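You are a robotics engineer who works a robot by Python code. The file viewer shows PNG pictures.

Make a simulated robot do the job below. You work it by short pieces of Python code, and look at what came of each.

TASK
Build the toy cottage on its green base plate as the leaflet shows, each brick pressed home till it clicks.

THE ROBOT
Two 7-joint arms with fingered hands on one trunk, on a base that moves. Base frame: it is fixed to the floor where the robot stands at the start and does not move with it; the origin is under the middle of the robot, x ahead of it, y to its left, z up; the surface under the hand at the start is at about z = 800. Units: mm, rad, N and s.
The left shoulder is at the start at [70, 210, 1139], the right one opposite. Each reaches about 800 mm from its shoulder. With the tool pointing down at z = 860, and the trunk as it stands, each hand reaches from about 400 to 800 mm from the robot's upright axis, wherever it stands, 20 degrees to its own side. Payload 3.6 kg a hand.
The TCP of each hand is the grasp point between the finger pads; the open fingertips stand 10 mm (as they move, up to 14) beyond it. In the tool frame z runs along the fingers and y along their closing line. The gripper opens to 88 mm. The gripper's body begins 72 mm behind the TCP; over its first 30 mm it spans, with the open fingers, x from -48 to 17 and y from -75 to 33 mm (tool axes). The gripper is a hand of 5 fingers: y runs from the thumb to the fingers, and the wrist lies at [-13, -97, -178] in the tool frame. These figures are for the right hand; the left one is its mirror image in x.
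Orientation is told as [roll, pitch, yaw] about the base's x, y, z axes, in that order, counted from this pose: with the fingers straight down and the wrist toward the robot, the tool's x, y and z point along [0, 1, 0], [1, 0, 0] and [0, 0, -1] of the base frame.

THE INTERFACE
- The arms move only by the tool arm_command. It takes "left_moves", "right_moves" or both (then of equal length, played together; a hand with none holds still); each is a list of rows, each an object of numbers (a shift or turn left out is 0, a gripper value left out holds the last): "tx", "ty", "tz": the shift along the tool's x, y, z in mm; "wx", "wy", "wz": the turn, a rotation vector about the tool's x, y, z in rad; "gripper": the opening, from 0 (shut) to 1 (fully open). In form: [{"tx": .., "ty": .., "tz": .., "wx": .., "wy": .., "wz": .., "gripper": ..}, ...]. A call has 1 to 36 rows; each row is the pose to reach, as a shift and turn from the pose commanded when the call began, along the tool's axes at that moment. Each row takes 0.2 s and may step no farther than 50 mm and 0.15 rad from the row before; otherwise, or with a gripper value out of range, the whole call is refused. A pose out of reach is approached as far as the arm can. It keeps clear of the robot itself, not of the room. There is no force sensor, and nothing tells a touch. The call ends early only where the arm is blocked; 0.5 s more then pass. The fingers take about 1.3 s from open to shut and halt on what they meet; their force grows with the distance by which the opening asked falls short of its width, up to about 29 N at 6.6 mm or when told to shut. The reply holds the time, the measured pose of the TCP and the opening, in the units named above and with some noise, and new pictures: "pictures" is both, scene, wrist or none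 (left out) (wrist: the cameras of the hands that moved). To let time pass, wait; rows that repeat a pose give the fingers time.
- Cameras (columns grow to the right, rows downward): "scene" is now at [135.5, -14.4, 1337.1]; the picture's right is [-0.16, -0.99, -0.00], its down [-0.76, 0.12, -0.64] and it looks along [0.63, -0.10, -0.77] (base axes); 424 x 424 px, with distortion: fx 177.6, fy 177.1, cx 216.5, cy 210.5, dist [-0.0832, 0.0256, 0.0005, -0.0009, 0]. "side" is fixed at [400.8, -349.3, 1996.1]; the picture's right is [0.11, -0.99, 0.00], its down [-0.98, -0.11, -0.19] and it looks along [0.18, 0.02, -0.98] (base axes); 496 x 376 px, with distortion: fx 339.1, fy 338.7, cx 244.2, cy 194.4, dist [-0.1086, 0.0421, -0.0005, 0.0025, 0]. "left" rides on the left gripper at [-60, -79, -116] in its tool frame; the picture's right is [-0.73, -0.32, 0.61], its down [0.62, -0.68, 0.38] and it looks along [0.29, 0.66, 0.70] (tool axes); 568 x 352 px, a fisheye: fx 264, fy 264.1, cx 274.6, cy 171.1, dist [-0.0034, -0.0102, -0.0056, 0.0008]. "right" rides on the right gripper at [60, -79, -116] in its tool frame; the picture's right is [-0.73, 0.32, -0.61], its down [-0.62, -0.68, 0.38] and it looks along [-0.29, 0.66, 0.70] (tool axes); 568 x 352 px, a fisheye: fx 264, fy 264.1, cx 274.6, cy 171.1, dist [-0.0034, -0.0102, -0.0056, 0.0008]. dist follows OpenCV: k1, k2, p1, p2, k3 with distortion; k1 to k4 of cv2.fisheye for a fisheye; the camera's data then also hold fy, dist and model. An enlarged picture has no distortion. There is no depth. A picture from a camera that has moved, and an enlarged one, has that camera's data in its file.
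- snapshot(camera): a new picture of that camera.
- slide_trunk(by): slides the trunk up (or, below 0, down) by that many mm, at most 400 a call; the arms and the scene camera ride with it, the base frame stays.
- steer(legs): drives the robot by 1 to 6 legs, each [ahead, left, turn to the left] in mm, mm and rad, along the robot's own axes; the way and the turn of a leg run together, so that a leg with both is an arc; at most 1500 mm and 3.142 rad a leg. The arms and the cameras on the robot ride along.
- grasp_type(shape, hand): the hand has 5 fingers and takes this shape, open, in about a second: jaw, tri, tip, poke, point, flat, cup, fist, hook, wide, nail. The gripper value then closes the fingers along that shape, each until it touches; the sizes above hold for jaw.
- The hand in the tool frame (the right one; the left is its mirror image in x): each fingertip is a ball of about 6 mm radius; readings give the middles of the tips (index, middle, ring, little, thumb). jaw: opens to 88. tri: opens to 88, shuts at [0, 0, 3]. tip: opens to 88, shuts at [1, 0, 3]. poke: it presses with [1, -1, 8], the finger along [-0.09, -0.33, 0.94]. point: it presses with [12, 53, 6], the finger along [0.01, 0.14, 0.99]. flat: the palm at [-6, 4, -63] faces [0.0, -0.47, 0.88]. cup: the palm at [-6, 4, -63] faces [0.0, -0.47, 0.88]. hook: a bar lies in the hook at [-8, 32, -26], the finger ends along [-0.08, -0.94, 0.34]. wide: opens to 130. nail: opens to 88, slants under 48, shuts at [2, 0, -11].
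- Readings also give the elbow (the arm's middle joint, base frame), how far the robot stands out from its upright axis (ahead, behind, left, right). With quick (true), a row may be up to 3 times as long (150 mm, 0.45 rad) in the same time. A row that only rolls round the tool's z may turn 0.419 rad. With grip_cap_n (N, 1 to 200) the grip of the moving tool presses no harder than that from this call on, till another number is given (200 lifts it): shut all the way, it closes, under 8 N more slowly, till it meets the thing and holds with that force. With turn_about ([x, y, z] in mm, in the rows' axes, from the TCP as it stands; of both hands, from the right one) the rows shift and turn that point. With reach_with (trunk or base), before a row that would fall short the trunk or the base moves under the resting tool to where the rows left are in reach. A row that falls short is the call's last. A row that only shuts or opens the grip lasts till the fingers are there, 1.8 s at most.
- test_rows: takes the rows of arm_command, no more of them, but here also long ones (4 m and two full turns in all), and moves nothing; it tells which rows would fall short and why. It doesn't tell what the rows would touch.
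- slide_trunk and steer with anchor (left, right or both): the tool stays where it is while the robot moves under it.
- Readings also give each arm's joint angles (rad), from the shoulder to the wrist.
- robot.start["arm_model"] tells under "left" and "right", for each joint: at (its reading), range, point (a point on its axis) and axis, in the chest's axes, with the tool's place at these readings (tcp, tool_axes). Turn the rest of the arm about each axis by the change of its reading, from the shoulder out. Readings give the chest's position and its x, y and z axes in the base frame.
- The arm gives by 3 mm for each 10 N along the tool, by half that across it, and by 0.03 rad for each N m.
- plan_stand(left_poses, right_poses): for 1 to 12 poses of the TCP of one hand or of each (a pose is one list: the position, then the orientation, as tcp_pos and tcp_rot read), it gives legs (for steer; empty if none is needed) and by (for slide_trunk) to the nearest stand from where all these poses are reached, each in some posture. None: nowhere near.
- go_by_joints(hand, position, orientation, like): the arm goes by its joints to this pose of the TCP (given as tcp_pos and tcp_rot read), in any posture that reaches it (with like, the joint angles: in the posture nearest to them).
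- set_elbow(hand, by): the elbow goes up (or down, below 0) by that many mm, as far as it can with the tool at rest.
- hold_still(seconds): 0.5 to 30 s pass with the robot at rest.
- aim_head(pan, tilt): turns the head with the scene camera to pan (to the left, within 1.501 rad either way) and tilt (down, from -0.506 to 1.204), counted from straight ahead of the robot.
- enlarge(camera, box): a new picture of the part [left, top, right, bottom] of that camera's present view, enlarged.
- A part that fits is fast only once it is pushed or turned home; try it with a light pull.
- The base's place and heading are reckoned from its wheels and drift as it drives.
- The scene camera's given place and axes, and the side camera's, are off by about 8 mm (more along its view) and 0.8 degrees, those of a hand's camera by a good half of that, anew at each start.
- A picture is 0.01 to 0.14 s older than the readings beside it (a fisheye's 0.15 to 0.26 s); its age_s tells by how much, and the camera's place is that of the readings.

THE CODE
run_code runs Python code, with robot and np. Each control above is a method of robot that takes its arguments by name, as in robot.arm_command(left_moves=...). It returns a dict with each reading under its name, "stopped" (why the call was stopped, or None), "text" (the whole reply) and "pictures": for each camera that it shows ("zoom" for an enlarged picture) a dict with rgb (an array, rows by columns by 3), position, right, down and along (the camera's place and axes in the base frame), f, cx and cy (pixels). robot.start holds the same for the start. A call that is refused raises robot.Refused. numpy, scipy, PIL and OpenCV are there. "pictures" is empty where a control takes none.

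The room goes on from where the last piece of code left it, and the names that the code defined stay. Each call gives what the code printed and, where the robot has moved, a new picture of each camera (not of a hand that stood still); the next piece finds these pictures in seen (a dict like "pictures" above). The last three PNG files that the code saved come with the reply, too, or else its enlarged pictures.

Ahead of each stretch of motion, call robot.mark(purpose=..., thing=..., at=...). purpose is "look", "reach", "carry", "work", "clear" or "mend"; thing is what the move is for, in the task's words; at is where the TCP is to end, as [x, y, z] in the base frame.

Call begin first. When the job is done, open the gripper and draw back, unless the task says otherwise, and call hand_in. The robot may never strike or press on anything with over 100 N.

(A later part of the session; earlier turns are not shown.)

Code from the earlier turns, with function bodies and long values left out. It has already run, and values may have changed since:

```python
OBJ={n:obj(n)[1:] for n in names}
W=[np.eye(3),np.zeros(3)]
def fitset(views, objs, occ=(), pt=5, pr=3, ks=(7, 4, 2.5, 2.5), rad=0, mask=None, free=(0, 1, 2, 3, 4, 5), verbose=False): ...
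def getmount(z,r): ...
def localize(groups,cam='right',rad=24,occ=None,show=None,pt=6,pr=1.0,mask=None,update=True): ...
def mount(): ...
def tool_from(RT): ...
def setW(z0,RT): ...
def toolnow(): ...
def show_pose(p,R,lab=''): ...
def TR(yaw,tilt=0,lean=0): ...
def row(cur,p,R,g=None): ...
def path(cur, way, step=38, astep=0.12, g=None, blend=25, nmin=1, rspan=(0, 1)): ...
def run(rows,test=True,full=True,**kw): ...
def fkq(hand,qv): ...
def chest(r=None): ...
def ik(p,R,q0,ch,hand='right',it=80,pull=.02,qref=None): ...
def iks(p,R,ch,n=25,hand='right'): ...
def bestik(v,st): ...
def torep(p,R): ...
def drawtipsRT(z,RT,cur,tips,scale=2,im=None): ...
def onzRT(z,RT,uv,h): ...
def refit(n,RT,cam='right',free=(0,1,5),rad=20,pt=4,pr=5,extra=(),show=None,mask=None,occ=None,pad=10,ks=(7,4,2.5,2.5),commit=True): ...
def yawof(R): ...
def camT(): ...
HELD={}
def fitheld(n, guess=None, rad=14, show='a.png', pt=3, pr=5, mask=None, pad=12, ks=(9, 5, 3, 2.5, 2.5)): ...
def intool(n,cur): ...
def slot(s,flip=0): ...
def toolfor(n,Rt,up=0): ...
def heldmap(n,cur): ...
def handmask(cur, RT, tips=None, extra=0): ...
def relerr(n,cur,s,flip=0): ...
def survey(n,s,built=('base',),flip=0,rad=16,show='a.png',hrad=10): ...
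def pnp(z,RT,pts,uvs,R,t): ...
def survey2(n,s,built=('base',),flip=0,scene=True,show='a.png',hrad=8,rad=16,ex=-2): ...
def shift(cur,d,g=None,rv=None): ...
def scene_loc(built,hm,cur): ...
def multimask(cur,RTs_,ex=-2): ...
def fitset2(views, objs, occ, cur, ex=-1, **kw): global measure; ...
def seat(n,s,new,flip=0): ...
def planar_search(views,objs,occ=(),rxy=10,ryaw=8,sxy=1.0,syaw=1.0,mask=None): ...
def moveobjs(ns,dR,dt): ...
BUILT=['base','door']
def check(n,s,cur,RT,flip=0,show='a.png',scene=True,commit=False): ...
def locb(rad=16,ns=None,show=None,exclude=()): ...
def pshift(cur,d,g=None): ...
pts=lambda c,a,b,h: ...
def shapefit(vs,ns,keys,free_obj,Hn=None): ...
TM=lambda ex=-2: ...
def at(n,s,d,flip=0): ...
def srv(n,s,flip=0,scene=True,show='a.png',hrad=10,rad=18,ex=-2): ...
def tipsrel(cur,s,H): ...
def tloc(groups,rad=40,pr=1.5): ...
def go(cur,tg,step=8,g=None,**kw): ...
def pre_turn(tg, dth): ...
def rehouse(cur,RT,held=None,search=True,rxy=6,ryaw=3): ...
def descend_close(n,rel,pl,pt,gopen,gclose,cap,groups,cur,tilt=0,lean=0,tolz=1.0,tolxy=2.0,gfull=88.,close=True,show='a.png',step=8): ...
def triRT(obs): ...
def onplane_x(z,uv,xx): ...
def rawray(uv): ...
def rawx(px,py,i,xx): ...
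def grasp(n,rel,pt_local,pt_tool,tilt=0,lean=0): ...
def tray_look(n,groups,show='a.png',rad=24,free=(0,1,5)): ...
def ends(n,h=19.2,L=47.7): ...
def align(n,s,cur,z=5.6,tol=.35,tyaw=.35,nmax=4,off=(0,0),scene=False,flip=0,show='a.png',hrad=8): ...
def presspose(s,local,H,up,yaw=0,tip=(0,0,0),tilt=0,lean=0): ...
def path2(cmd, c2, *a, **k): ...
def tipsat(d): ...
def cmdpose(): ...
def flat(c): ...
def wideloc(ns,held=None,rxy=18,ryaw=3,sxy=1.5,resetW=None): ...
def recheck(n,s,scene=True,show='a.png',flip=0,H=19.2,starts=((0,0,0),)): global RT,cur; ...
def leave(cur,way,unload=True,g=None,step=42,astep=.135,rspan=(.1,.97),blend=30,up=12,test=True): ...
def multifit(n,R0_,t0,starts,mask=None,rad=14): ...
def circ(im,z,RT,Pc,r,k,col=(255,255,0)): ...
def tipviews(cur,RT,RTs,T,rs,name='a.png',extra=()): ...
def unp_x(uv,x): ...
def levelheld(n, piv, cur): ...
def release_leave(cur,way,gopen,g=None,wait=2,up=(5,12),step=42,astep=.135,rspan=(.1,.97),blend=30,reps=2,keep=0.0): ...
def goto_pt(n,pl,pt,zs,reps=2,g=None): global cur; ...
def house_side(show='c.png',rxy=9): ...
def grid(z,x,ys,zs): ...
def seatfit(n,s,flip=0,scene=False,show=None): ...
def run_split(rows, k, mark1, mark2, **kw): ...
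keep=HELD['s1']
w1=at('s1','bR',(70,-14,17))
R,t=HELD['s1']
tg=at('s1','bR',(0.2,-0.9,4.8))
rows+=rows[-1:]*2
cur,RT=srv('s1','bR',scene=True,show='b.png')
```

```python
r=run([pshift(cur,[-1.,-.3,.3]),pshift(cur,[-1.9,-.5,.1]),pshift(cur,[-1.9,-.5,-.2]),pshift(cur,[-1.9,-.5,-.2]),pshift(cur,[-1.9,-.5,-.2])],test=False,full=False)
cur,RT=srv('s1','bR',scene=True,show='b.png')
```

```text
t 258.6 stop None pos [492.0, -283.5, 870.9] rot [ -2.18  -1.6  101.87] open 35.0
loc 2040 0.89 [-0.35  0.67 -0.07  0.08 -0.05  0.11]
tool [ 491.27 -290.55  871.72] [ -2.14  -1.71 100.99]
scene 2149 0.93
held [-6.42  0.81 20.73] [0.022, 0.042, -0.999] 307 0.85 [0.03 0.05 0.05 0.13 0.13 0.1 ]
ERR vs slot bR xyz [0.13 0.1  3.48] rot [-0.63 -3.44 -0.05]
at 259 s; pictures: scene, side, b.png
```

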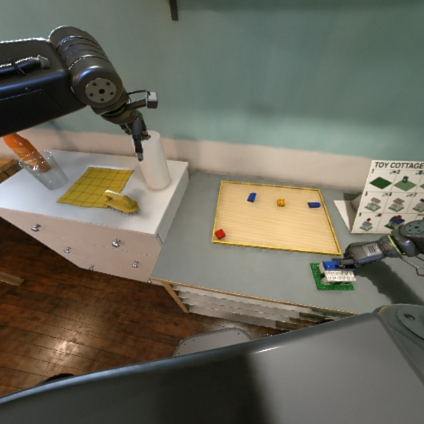

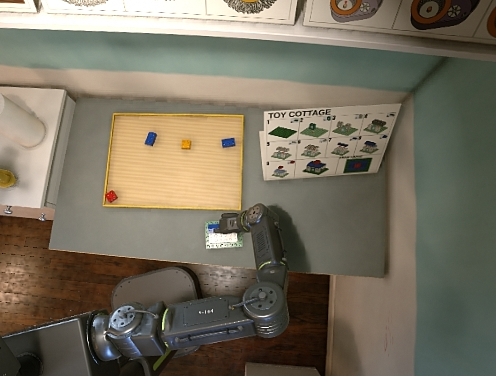

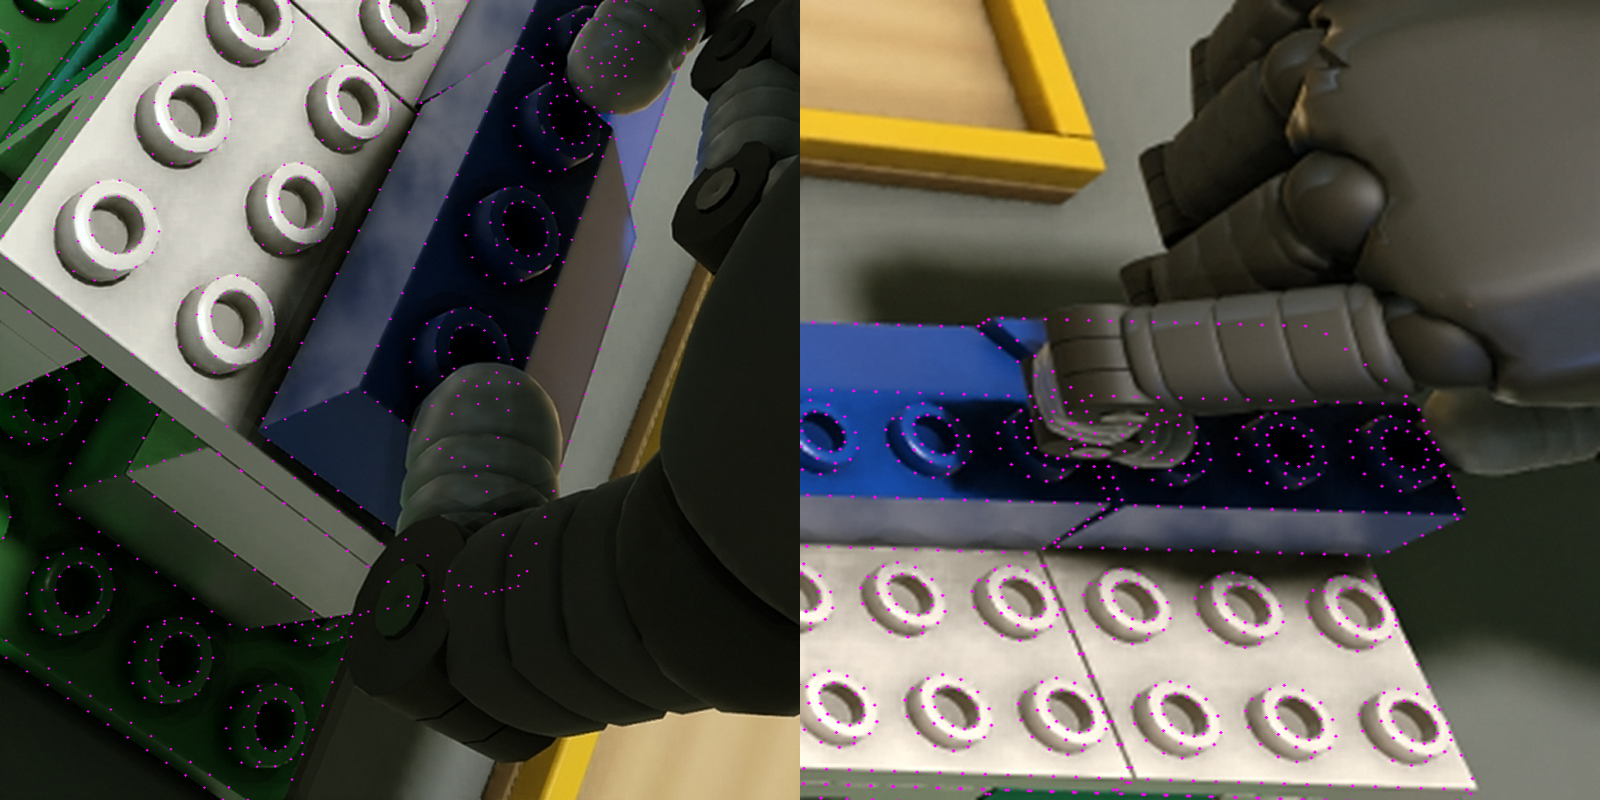

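```python
OBJ['s1']=heldmap('s1',cur)[1:]; BUILT.append('s1')
robot.mark(purpose='work',thing='second blue roof slope',at=[496,-283,866])
g=43/88; g2=21/88
tp=presspose('bR',(-4,0),19.2,4.2+3.3+3.5,yaw=90,tip=(1.3,0.2,-1.),tilt=1.5)
rows=[pshift(cur,[0,0,1.5],g),pshift(cur,[0,0,1.5],g),pshift(cur,[1,0,6],g),row(cur,tp[0]+[0,0,2.5],tp[1],g),row(cur,tp[0]+[0,0,2],tp[1],g2),row(cur,tp[0]+[0,0,1.5],tp[1],g2),row(cur,tp[0]+[0,0,1.5],tp[1],g2)]
r=run(rows,test=False,grip_cap_n=200)
recheck('s1','bR',starts=[(3.5,0,-3)]); c=cmdpose(); show_pose(*c,'cmd')
```

```text
t 261.6 stop None pos [497.8, -282.5, 876.4] rot [  1.32   0.   100.44] open 20.7
 tips [[2.2, 17.3, -10.1], [-6.9, -2.4, -39.4], [-21.2, -4.9, -46.1], [-31.0, -6.9, -52.1], [2.1, -17.2, -11.3]] 
 q [0.78, 1.785, -1.464, 1.686, 2.457, -1.021, -1.962] elbow [298.9, -401.9, 1234.4] base [65.2, 61.5, 0.381] chest [69.3, 58.2, 1207.7]
loc {'n': 1485, 'inl': 0.88, 'v': array([-1.76,  0.08, -1.14,  0.03, -0.1 , -0.06]), 'sd': array([0.02, 0.04, 0.06, 0.04, 0.04, 0.03])}
tool [ 497.09 -288.96  878.06] [ 1.4  -0.03 99.53]
 start (3.5, 0, -3) 361 0.86 SEAT s1 xyz [ 0.16 -0.02  3.55] rot [-0.71 -3.65 -0.08]
tips rel. top [[-3.0, 16.4, 21.2], [6.8, -3.3, 50.3], [-2.9, -18.1, 22.4]]
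cmd [ 496.21 -288.86  876.26] [ 1.53 -0.2  99.67]
at 262 s; pictures: scene, right, side, a.png
```

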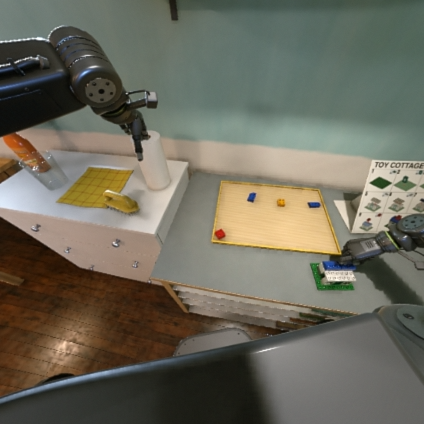

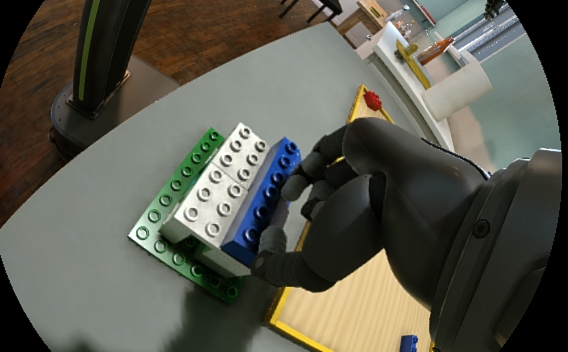

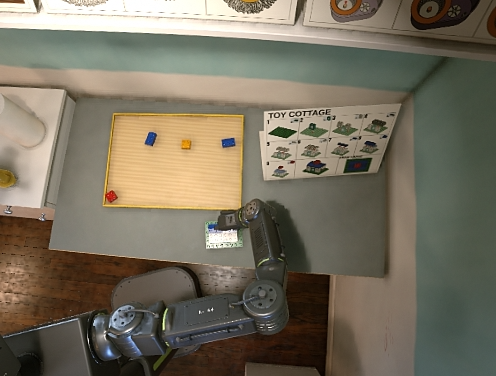

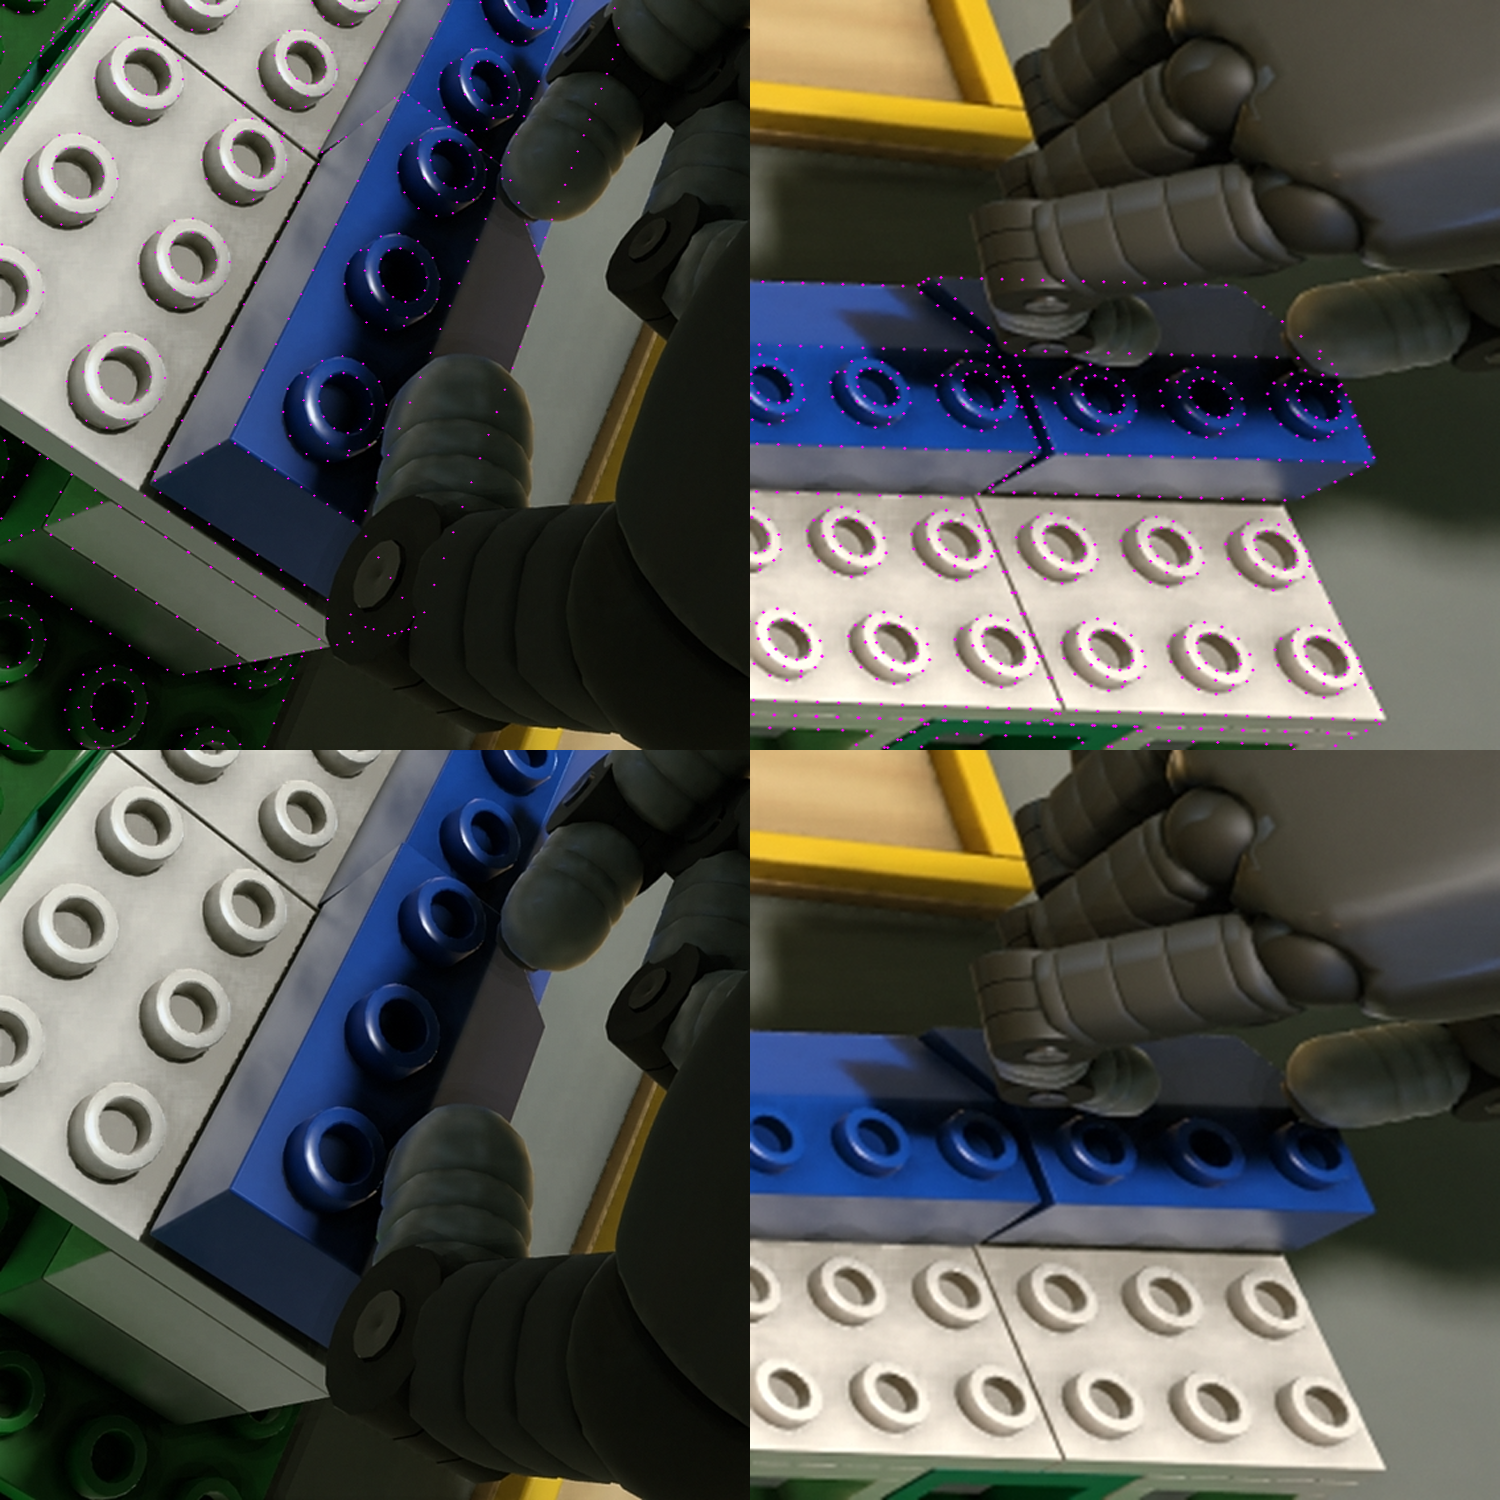

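```python
r=run([pshift(cur,[-3.2,0,-1.5])]+[pshift(cur,[-3.2-.1*max(0,z-6),0,-z]) for z in (4.5,8,11.5,15,18.5,21,21,21)],test=False)
recheck('s1','bR',starts=[(0,0,0),(1.8,0,-6),(1.,-1,0)]); c=cmdpose(); show_pose(*c,'cmd')
```

```text
t 263.9 stop None pos [491.3, -282.4, 864.2] rot [  1.2   -0.06 100.21] open 17.8
 tips [[3.0, 10.2, -15.8], [-6.9, -3.0, -44.8], [-21.3, -5.7, -50.7], [-30.0, -7.4, -55.5], [1.7, -10.0, -16.2]] 
 q [0.77, 1.77, -1.496, 1.674, 2.475, -0.993, -1.997] elbow [304.4, -402.5, 1232.6] base [65.2, 61.5, 0.381] chest [66.0, 61.2, 1207.2]
loc {'n': 1467, 'inl': 0.89, 'v': array([ 1.86, -0.84,  0.28,  0.07,  0.12, -0.05]), 'sd': array([0.02, 0.04, 0.06, 0.04, 0.04, 0.03])}
tool [ 490.99 -286.86  866.16] [ 1.19  0.06 99.44]
 start (0, 0, 0) 191 0.58 SEAT s1 xyz [-0.29 -0.05  0.25] rot [-0.12  0.17 -0.22]
 start (1.8, 0, -6) 241 0.68 SEAT s1 xyz [-0.03  0.13  1.69] rot [ 0.05 -6.11 -0.1 ]
 start (1.0, -1, 0) 192 0.63 SEAT s1 xyz [-0.34  0.01  0.2 ] rot [-0.14  1.18 -0.2 ]
tips rel. top [[-9.3, 12.4, 15.0], [1.1, -0.8, 43.8], [-8.1, -7.8, 15.4]]
cmd [ 489.49 -288.56  855.46] [ 1.43 -0.02 99.73]
at 264 s; pictures: scene, right, side, a.png
```

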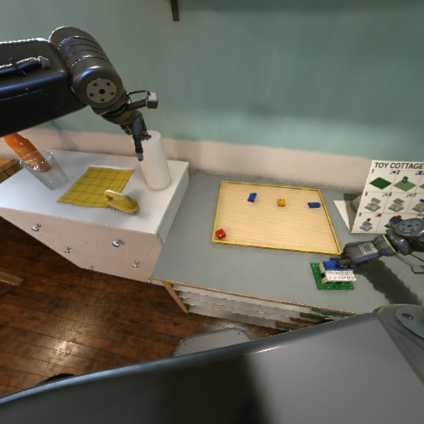

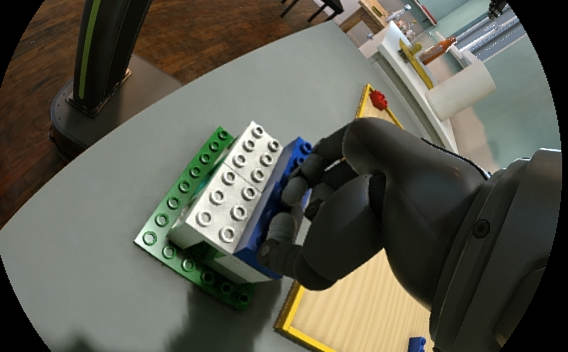

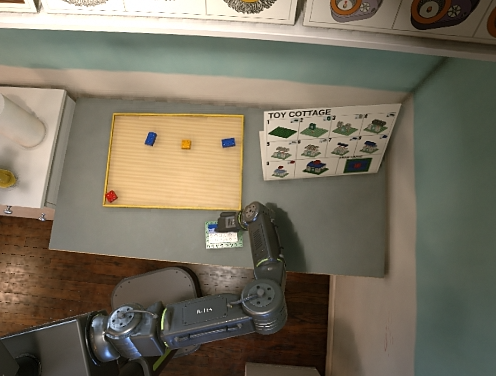

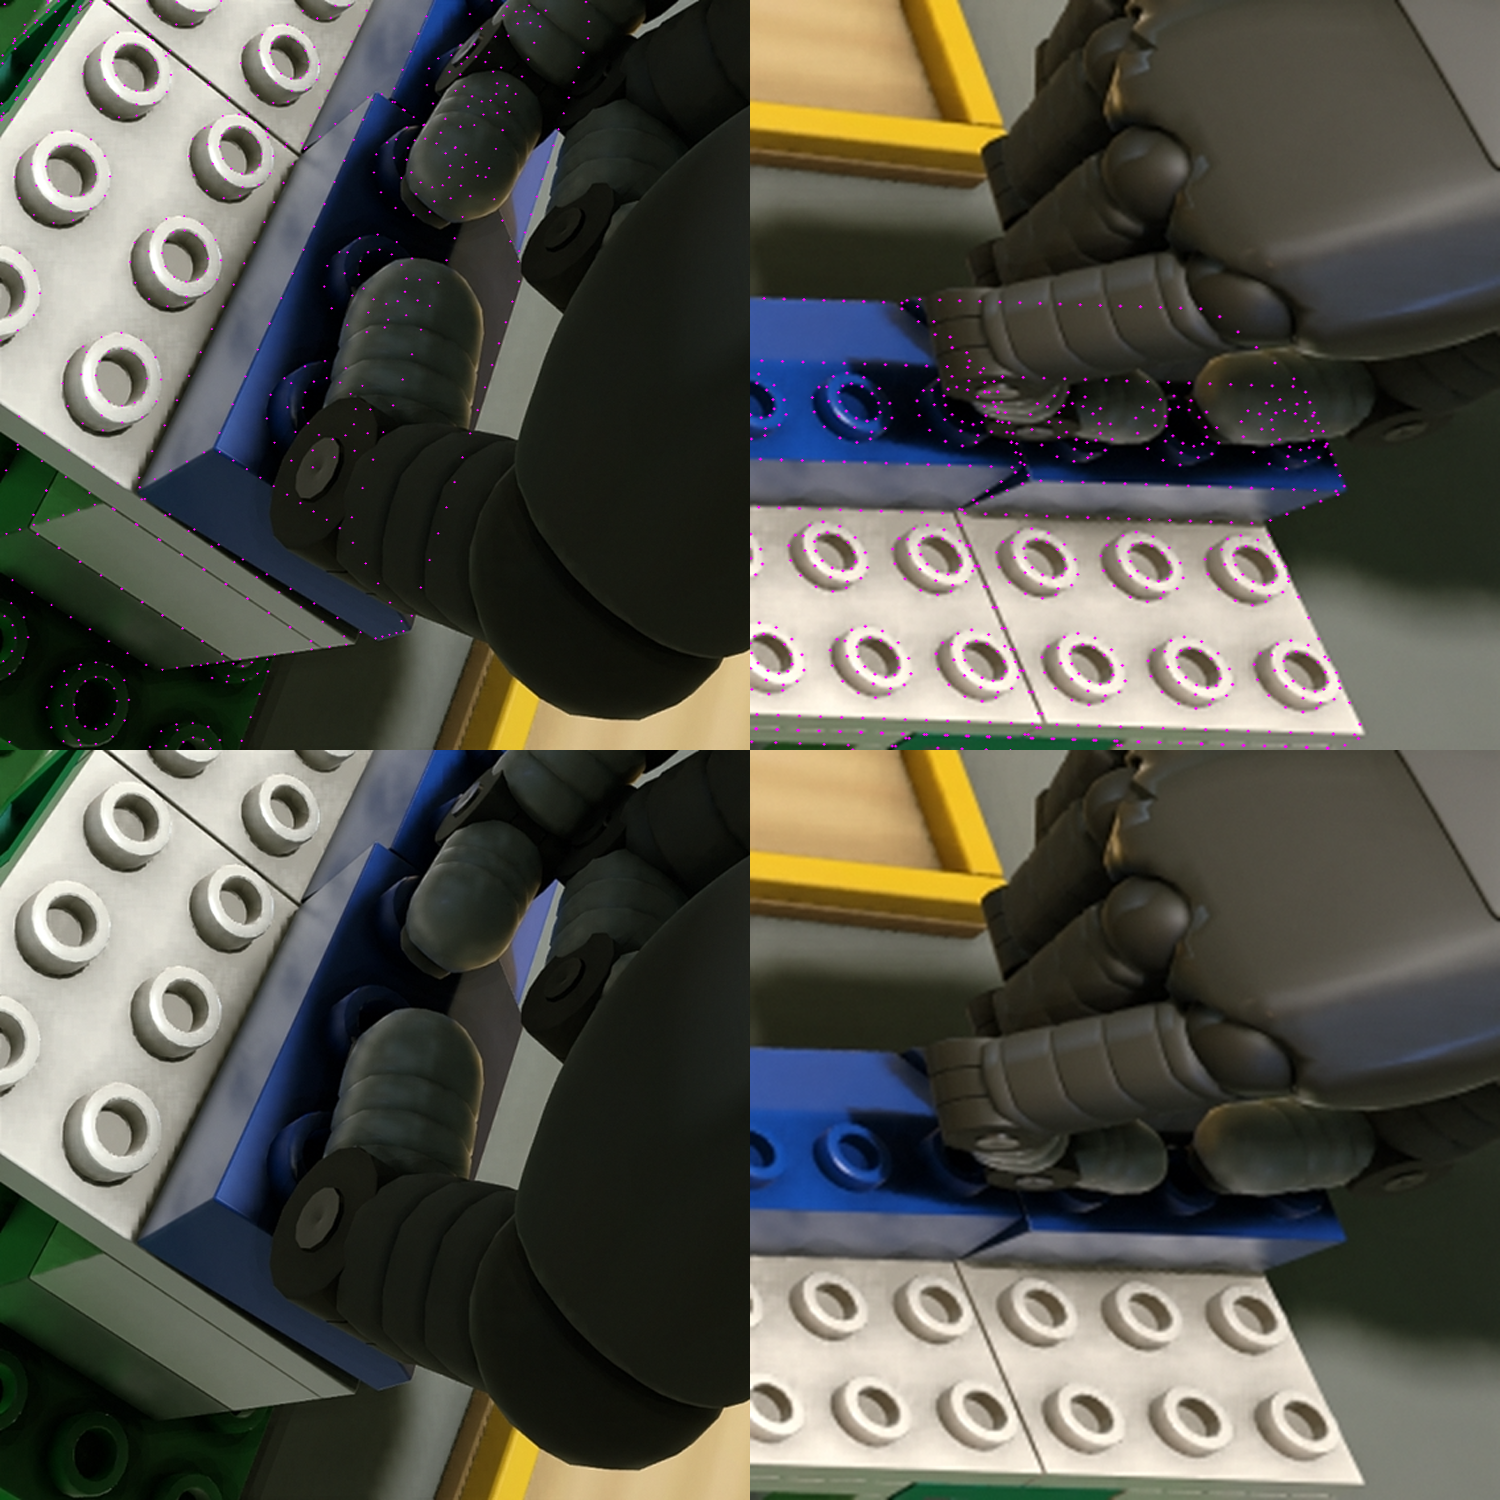

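```python
r=run([pshift(cur,d) for d in ([1.5,0,-1],[3,0,-2],[4.2,0,-2.5],[4.2,0,-2.5],[4.2,0,-2.5])],test=False)
recheck('s1','bR',starts=[(0,0,0),(1.7,0,-6),(.8,0,-3)]); c=cmdpose(); show_pose(*c,'cmd')
```

```text
t 265.2 stop None pos [493.8, -281.4, 863.8] rot [  1.32  -0.06 100.44] open 19.9
 tips [[3.0, 10.2, -15.8], [-6.7, -3.6, -41.2], [-21.4, -6.2, -47.8], [-30.8, -7.4, -53.1], [1.6, -11.6, -15.6]] 
 q [0.771, 1.756, -1.491, 1.658, 2.471, -1.0, -1.991] elbow [304.3, -406.0, 1227.6] base [65.2, 61.5, 0.381] chest [65.6, 60.8, 1208.3]
loc {'n': 1494, 'inl': 0.88, 'v': array([-1.05,  1.27, -0.27, -0.08, -0.01, -0.01]), 'sd': array([0.02, 0.04, 0.06, 0.04, 0.04, 0.03])}
tool [ 493.74 -285.9   865.27] [ 1.3  -0.01 99.53]
 start (0, 0, 0) 230 0.78 SEAT s1 xyz [ 0.22 -0.   -0.04] rot [-0.31 -0.25 -0.26]
 start (1.7, 0, -6) 208 0.59 SEAT s1 xyz [ 0.35 -0.22  1.16] rot [-0.66 -5.46 -0.58]
 start (0.8, 0, -3) 247 0.82 SEAT s1 xyz [ 0.25 -0.03  0.06] rot [-0.26 -0.4  -0.29]
tips rel. top [[-6.4, 12.9, 14.1], [3.8, -0.9, 39.3], [-5.1, -8.9, 13.9]]
cmd [ 494.61 -288.82  853.14] [ 1.47 -0.11 99.75]
at 265 s; pictures: scene, side, a.png
```

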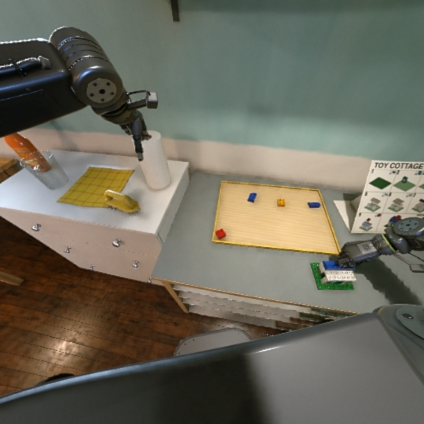

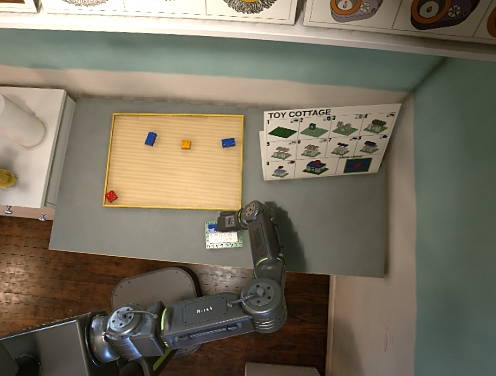

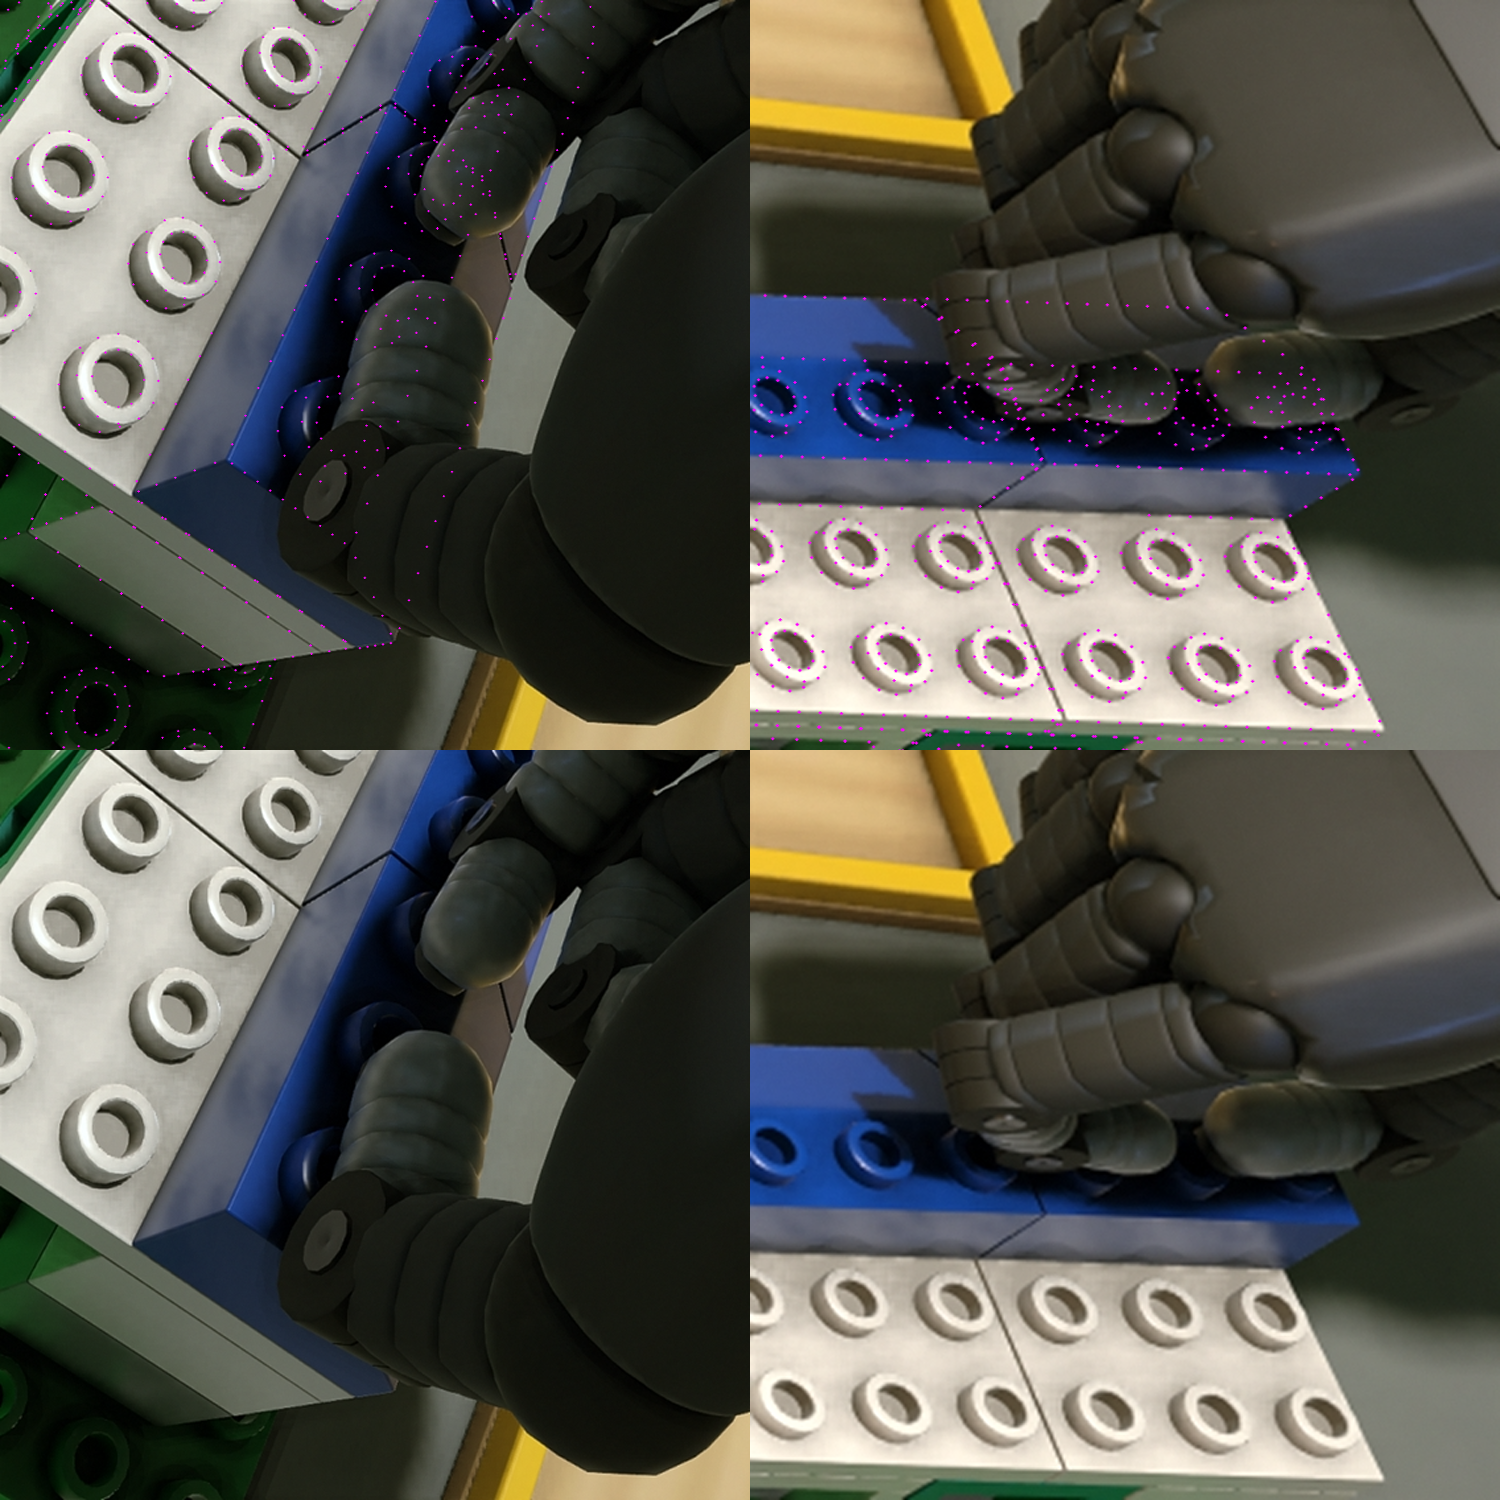

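```python
OBJ['s1']=slot('bR')
plS=[-2.5,0,19.2-3.8]; ptS=np.array([1.2,.6,-8.3])
tg=grasp('s3',-90,plS,ptS); hov=(tg[0]+[0,0,24],tg[1])
robot.mark(purpose='reach',thing='third blue roof slope',at=[round(float(v),1) for v in W[0].T@(tg[0]-W[1])])
rows=leave(cur,[cur[0]+[6,4,36],hov[0]+[-25,-30,32],hov],g=(21/88,53/88,.3,.8),up=13,step=42,astep=.14,rspan=(.06,.97)); rows+=rows[-1:]
r=run(rows,test=False)
zz,RT=wideloc(['s3'],rxy=12,ryaw=2,sxy=1)
cur,RT=tray_look('s3',[['s3'],['red']],rad=16,show='b.png')
print('pt in tool',(OBJ['s3'][1]+OBJ['s3'][0]@plS-cur[0])@cur[1])
house_side(rxy=6)
```

```text
cmd [ 494.61 -288.82  853.14] [ 1.47 -0.11 99.75]
24 every row is in reach
right fingertips at the last pose, as now bent (base frame): [[803.0, 54.0, 850.0], [788.0, 46.0, 875.0], [783.0, 33.0, 882.0], [780.0, 24.0, 887.0], [782.0, 57.0, 850.0]]
t 270.9 stop None pos [794.1, 55.0, 833.0] rot [ -0.29   0.23 -10.08] open 51.8
 tips [[0.4, 32.2, -8.1], [-6.3, -3.1, -40.1], [-21.6, -5.8, -46.7], [-30.4, -7.2, -52.4], [0.3, -33.5, -7.8]] 
 q [0.993, 0.497, -1.112, 1.033, 0.466, -1.138, 1.178] elbow [478.7, -132.5, 1065.7] base [65.2, 61.5, 0.381] chest [70.5, 60.2, 1207.7]
search (np.float64(3.0), np.float64(-4.0), np.float64(0.0))
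tool [793.98  50.65 834.87] [ -0.05   0.39 -10.95]
loc {'n': 162, 'inl': 0.84, 'v': array([-0.  ,  0.28,  0.97,  0.34,  0.08, -0.19]), 'sd': array([0.11, 0.29, 0.46, 0.19, 0.17, 0.12])}
tool [794.12  50.88 834.35] [ -0.37   0.25 -10.76]
s3 [796.4   47.35 802.68] [ 0.    0.   79.22] {'n': 163, 'inl': 0.79, 'v': array([ 0.01, -0.02,  0.  ,  0.  ,  0.  , -0.01]), 'sd': array([0.03, 0.03, 0.  , 0.  , 0.  , 0.1 ])}
pt in tool [-5.43  2.97 16.29]
side (np.float64(0.0), np.float64(0.0), np.float64(1.0)) house [ 478.18 -266.89  796.99] 10.58
at 271 s; pictures: scene, right, side, b.png, c.png
```

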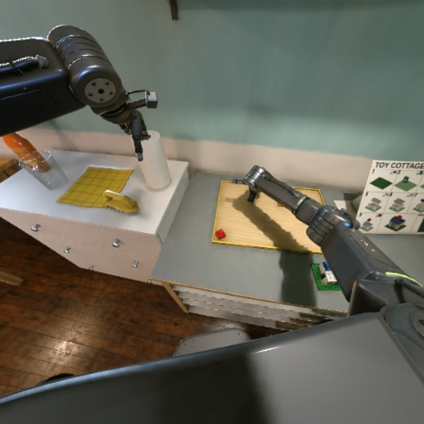

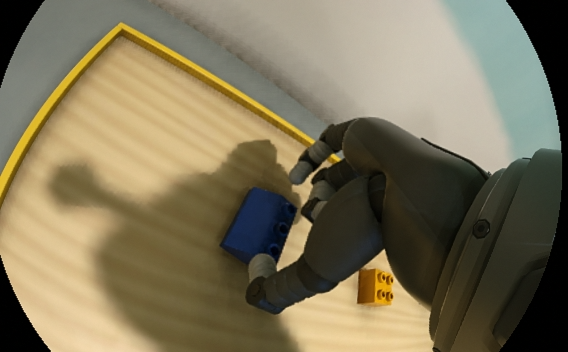

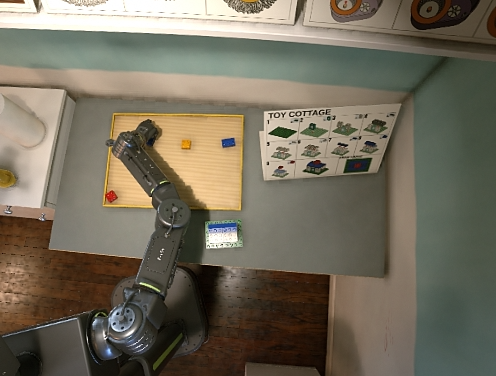

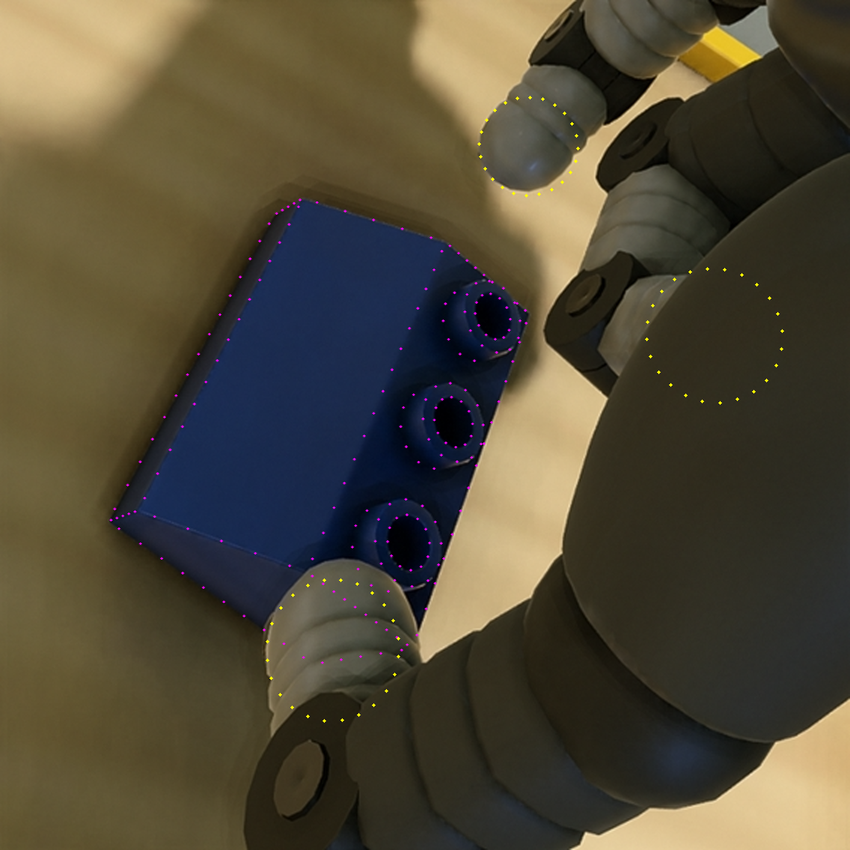

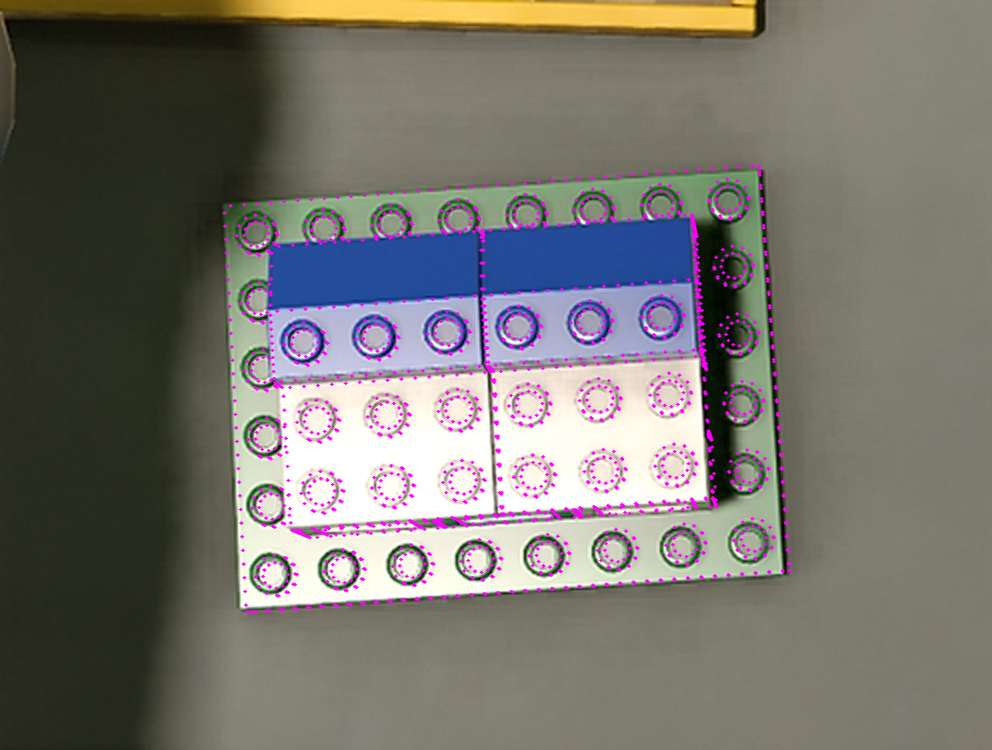

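```python
r=goto_pt('s3',plS,ptS+[0,0,15],(.3,.7,1))
cur,RT=tray_look('s3',[['s3'],['orange']],rad=14,show='b.png')
e=(OBJ['s3'][1]+OBJ['s3'][0]@plS-cur[0])@cur[1]-ptS; print('miss',e)
if abs(e[1])<2.2:
    r=goto_pt('s3',plS,ptS,(.25,.6,.9,1))
    cur,RT=tray_look('s3',[['s3'],['orange']],rad=14,show='b.png')
    e=(OBJ['s3'][1]+OBJ['s3'][0]@plS-cur[0])@cur[1]-ptS; print('miss',e)
```

```text
t 272.0 stop None pos [793.5, 45.2, 825.8] rot [ -0.29   0.23 -10.08] open 51.8
loc {'n': 187, 'inl': 0.84, 'v': array([ 0.21, -0.62, -1.1 ,  0.3 , -0.14,  0.09]), 'sd': array([0.18, 0.09, 0.27, 0.18, 0.14, 0.1 ])}
tool [794.26  40.72 825.79] [ -0.73   0.27 -10.77]
s3 [796.38  47.32 802.68] [ 0.    0.   79.25] {'n': 185, 'inl': 0.84, 'v': array([-0.02, -0.03,  0.  ,  0.  ,  0.  ,  0.03]), 'sd': array([0.03, 0.02, 0.  , 0.  , 0.  , 0.08])}
miss [ 3.28  0.29 15.95]
t 273.3 stop None pos [794.3, 48.8, 809.3] rot [ -0.29   0.11 -10.08] open 51.8
loc {'n': 147, 'inl': 0.76, 'v': array([ 0.66, -0.28,  0.72, -0.01,  0.01, -0.17]), 'sd': array([0.24, 0.12, 0.33, 0.21, 0.17, 0.12])}
tool [794.26  43.27 810.93] [ -0.62   0.13 -10.65]
s3 [796.38  47.26 802.68] [ 0.    0.   79.26] {'n': 146, 'inl': 0.83, 'v': array([ 0.  , -0.06,  0.  ,  0.  ,  0.  ,  0.01]), 'sd': array([0.03, 0.03, 0.  , 0.  , 0.  , 0.09])}
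miss [0.54 0.73 1.13]
at 273 s; pictures: scene, right, side, b.png
```

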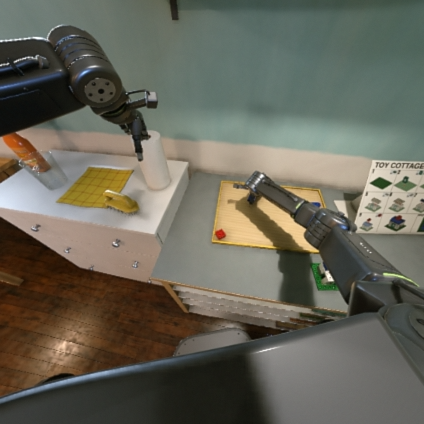

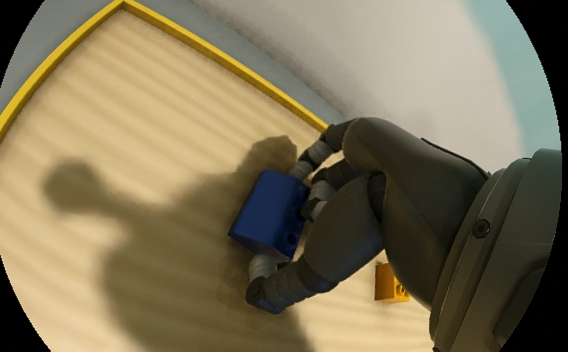

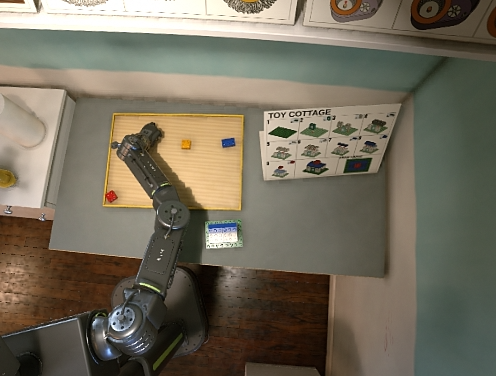

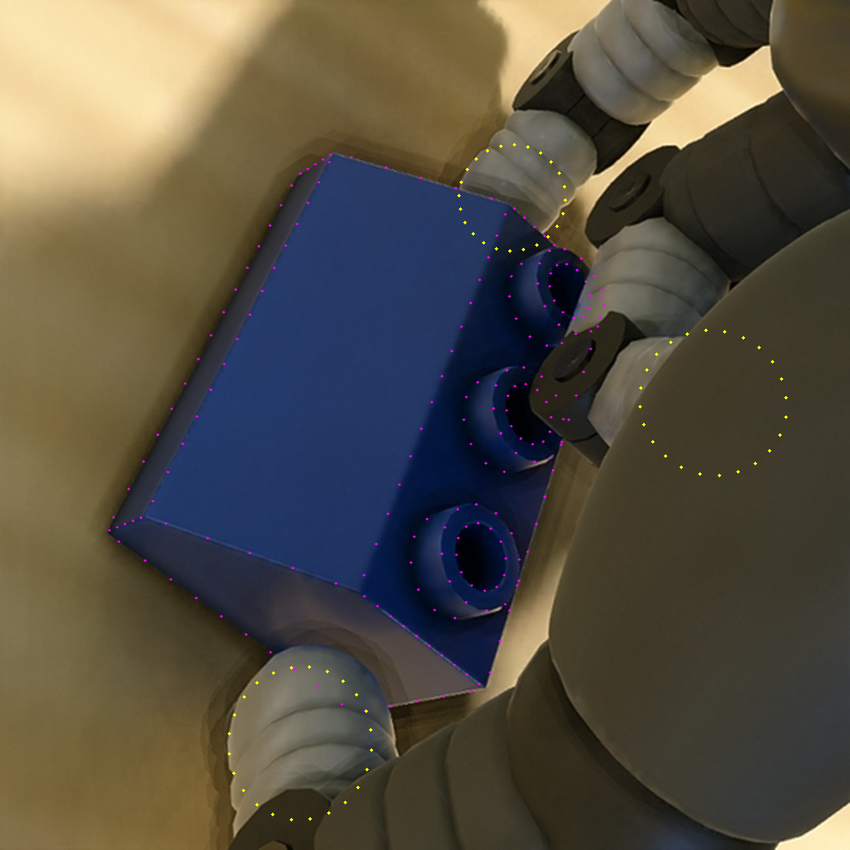

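```python
r=run([dict(tz=1.4),dict(tz=1.4,gripper=34/88),dict(tz=1.4,gripper=34/88)],test=False,grip_cap_n=10)
R,t=intool('s3',cur); fitheld('s3',(R,t-[0,0,1.4]),rad=16,mask=TM(),show=None); R,t=HELD['s3']
print('tips in brick',((np.array(r['right_fingertips'])[[0,4]]+[.3,1.2,3]-t)@R).round(1))
del OBJ['s3']
robot.mark(purpose='carry',thing='third blue roof slope',at=[round(float(v),1) for v in W[0].T@(at('s3','fR',(0,0,3.5))[0]-W[1])])
r=run([dict(tz=-z) for z in (3,9,18,28,28)],test=False,full=False)
fitheld('s3',rad=16,mask=TM(),show='a.png'); R,t=HELD['s3']
print('tips in brick',((np.array(r['right_fingertips'])[[0,4]]+[.3,1.2,3]-t)@R).round(1))
cur=toolnow(); tg=at('s3','fR',(-8,0,30))
rows=path(cur,[cur[0]+[-30,-30,58],(cur[0]*.3+tg[0]*.7)*[1,1,0]+[0,0,tg[0][2]+14],tg],step=42,astep=.14,blend=45,rspan=(.02,.95)); rows+=rows[-1:]*2
print(len(rows),robot.test_rows(right_moves=rows)['text'][:300]); show_pose(*tg,'tg')
```

```text
t 275.1 stop None pos [794.8, 48.2, 808.2] rot [ -0.17   0.   -10.14] open 42.0
 tips [[0.3, 26.6, -11.1], [-6.7, -2.6, -46.4], [-21.3, -4.7, -52.3], [-30.6, -6.0, -56.9], [0.1, -27.0, -10.6]] 
 q [0.963, 0.476, -1.112, 0.963, 0.445, -1.068, 1.178] elbow [476.4, -132.8, 1054.3] base [65.2, 61.5, 0.381] chest [70.6, 58.0, 1207.7]
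held s3 t [4.45 1.17 7.25] zaxis [-0.009, -0.002, -1.0] {'n': 161, 'inl': 0.8, 'v': array([ 0.06, -0.19,  0.45,  0.  , -0.08, -0.01]), 'sd': array([0.09, 0.14, 0.16, 0.16, 0.21, 0.13])}
tips in brick [[ -3.7 -26.7  15.3]
 [ -3.9  26.9  14.9]]
t 276.5 stop None pos [794.7, 49.8, 833.3] rot [ -0.17   0.11 -10.14] open 41.7
held s3 t [4.41 1.22 7.55] zaxis [-0.001, 0.002, -1.0] {'n': 168, 'inl': 0.86, 'v': array([ 0.04,  0.09,  0.3 ,  0.22, -0.47, -0.09]), 'sd': array([0.08, 0.13, 0.15, 0.16, 0.2 , 0.12])}
tips in brick [[ -3.8 -26.5  15.7]
 [ -4.   27.   15.1]]
21 every row is in reach
right fingertips at the last pose, as now bent (base frame): [[461.0, -269.0, 890.0], [473.0, -296.0, 928.0], [487.0, -296.0, 934.0], [497.0, -295.0, 938.0], [472.0, -323.0, 890.0]]
tg [ 463.54 -295.3   885.35] [ -0.07  -0.09 100.56]
at 276 s; pictures: scene, right, side, a.png
```

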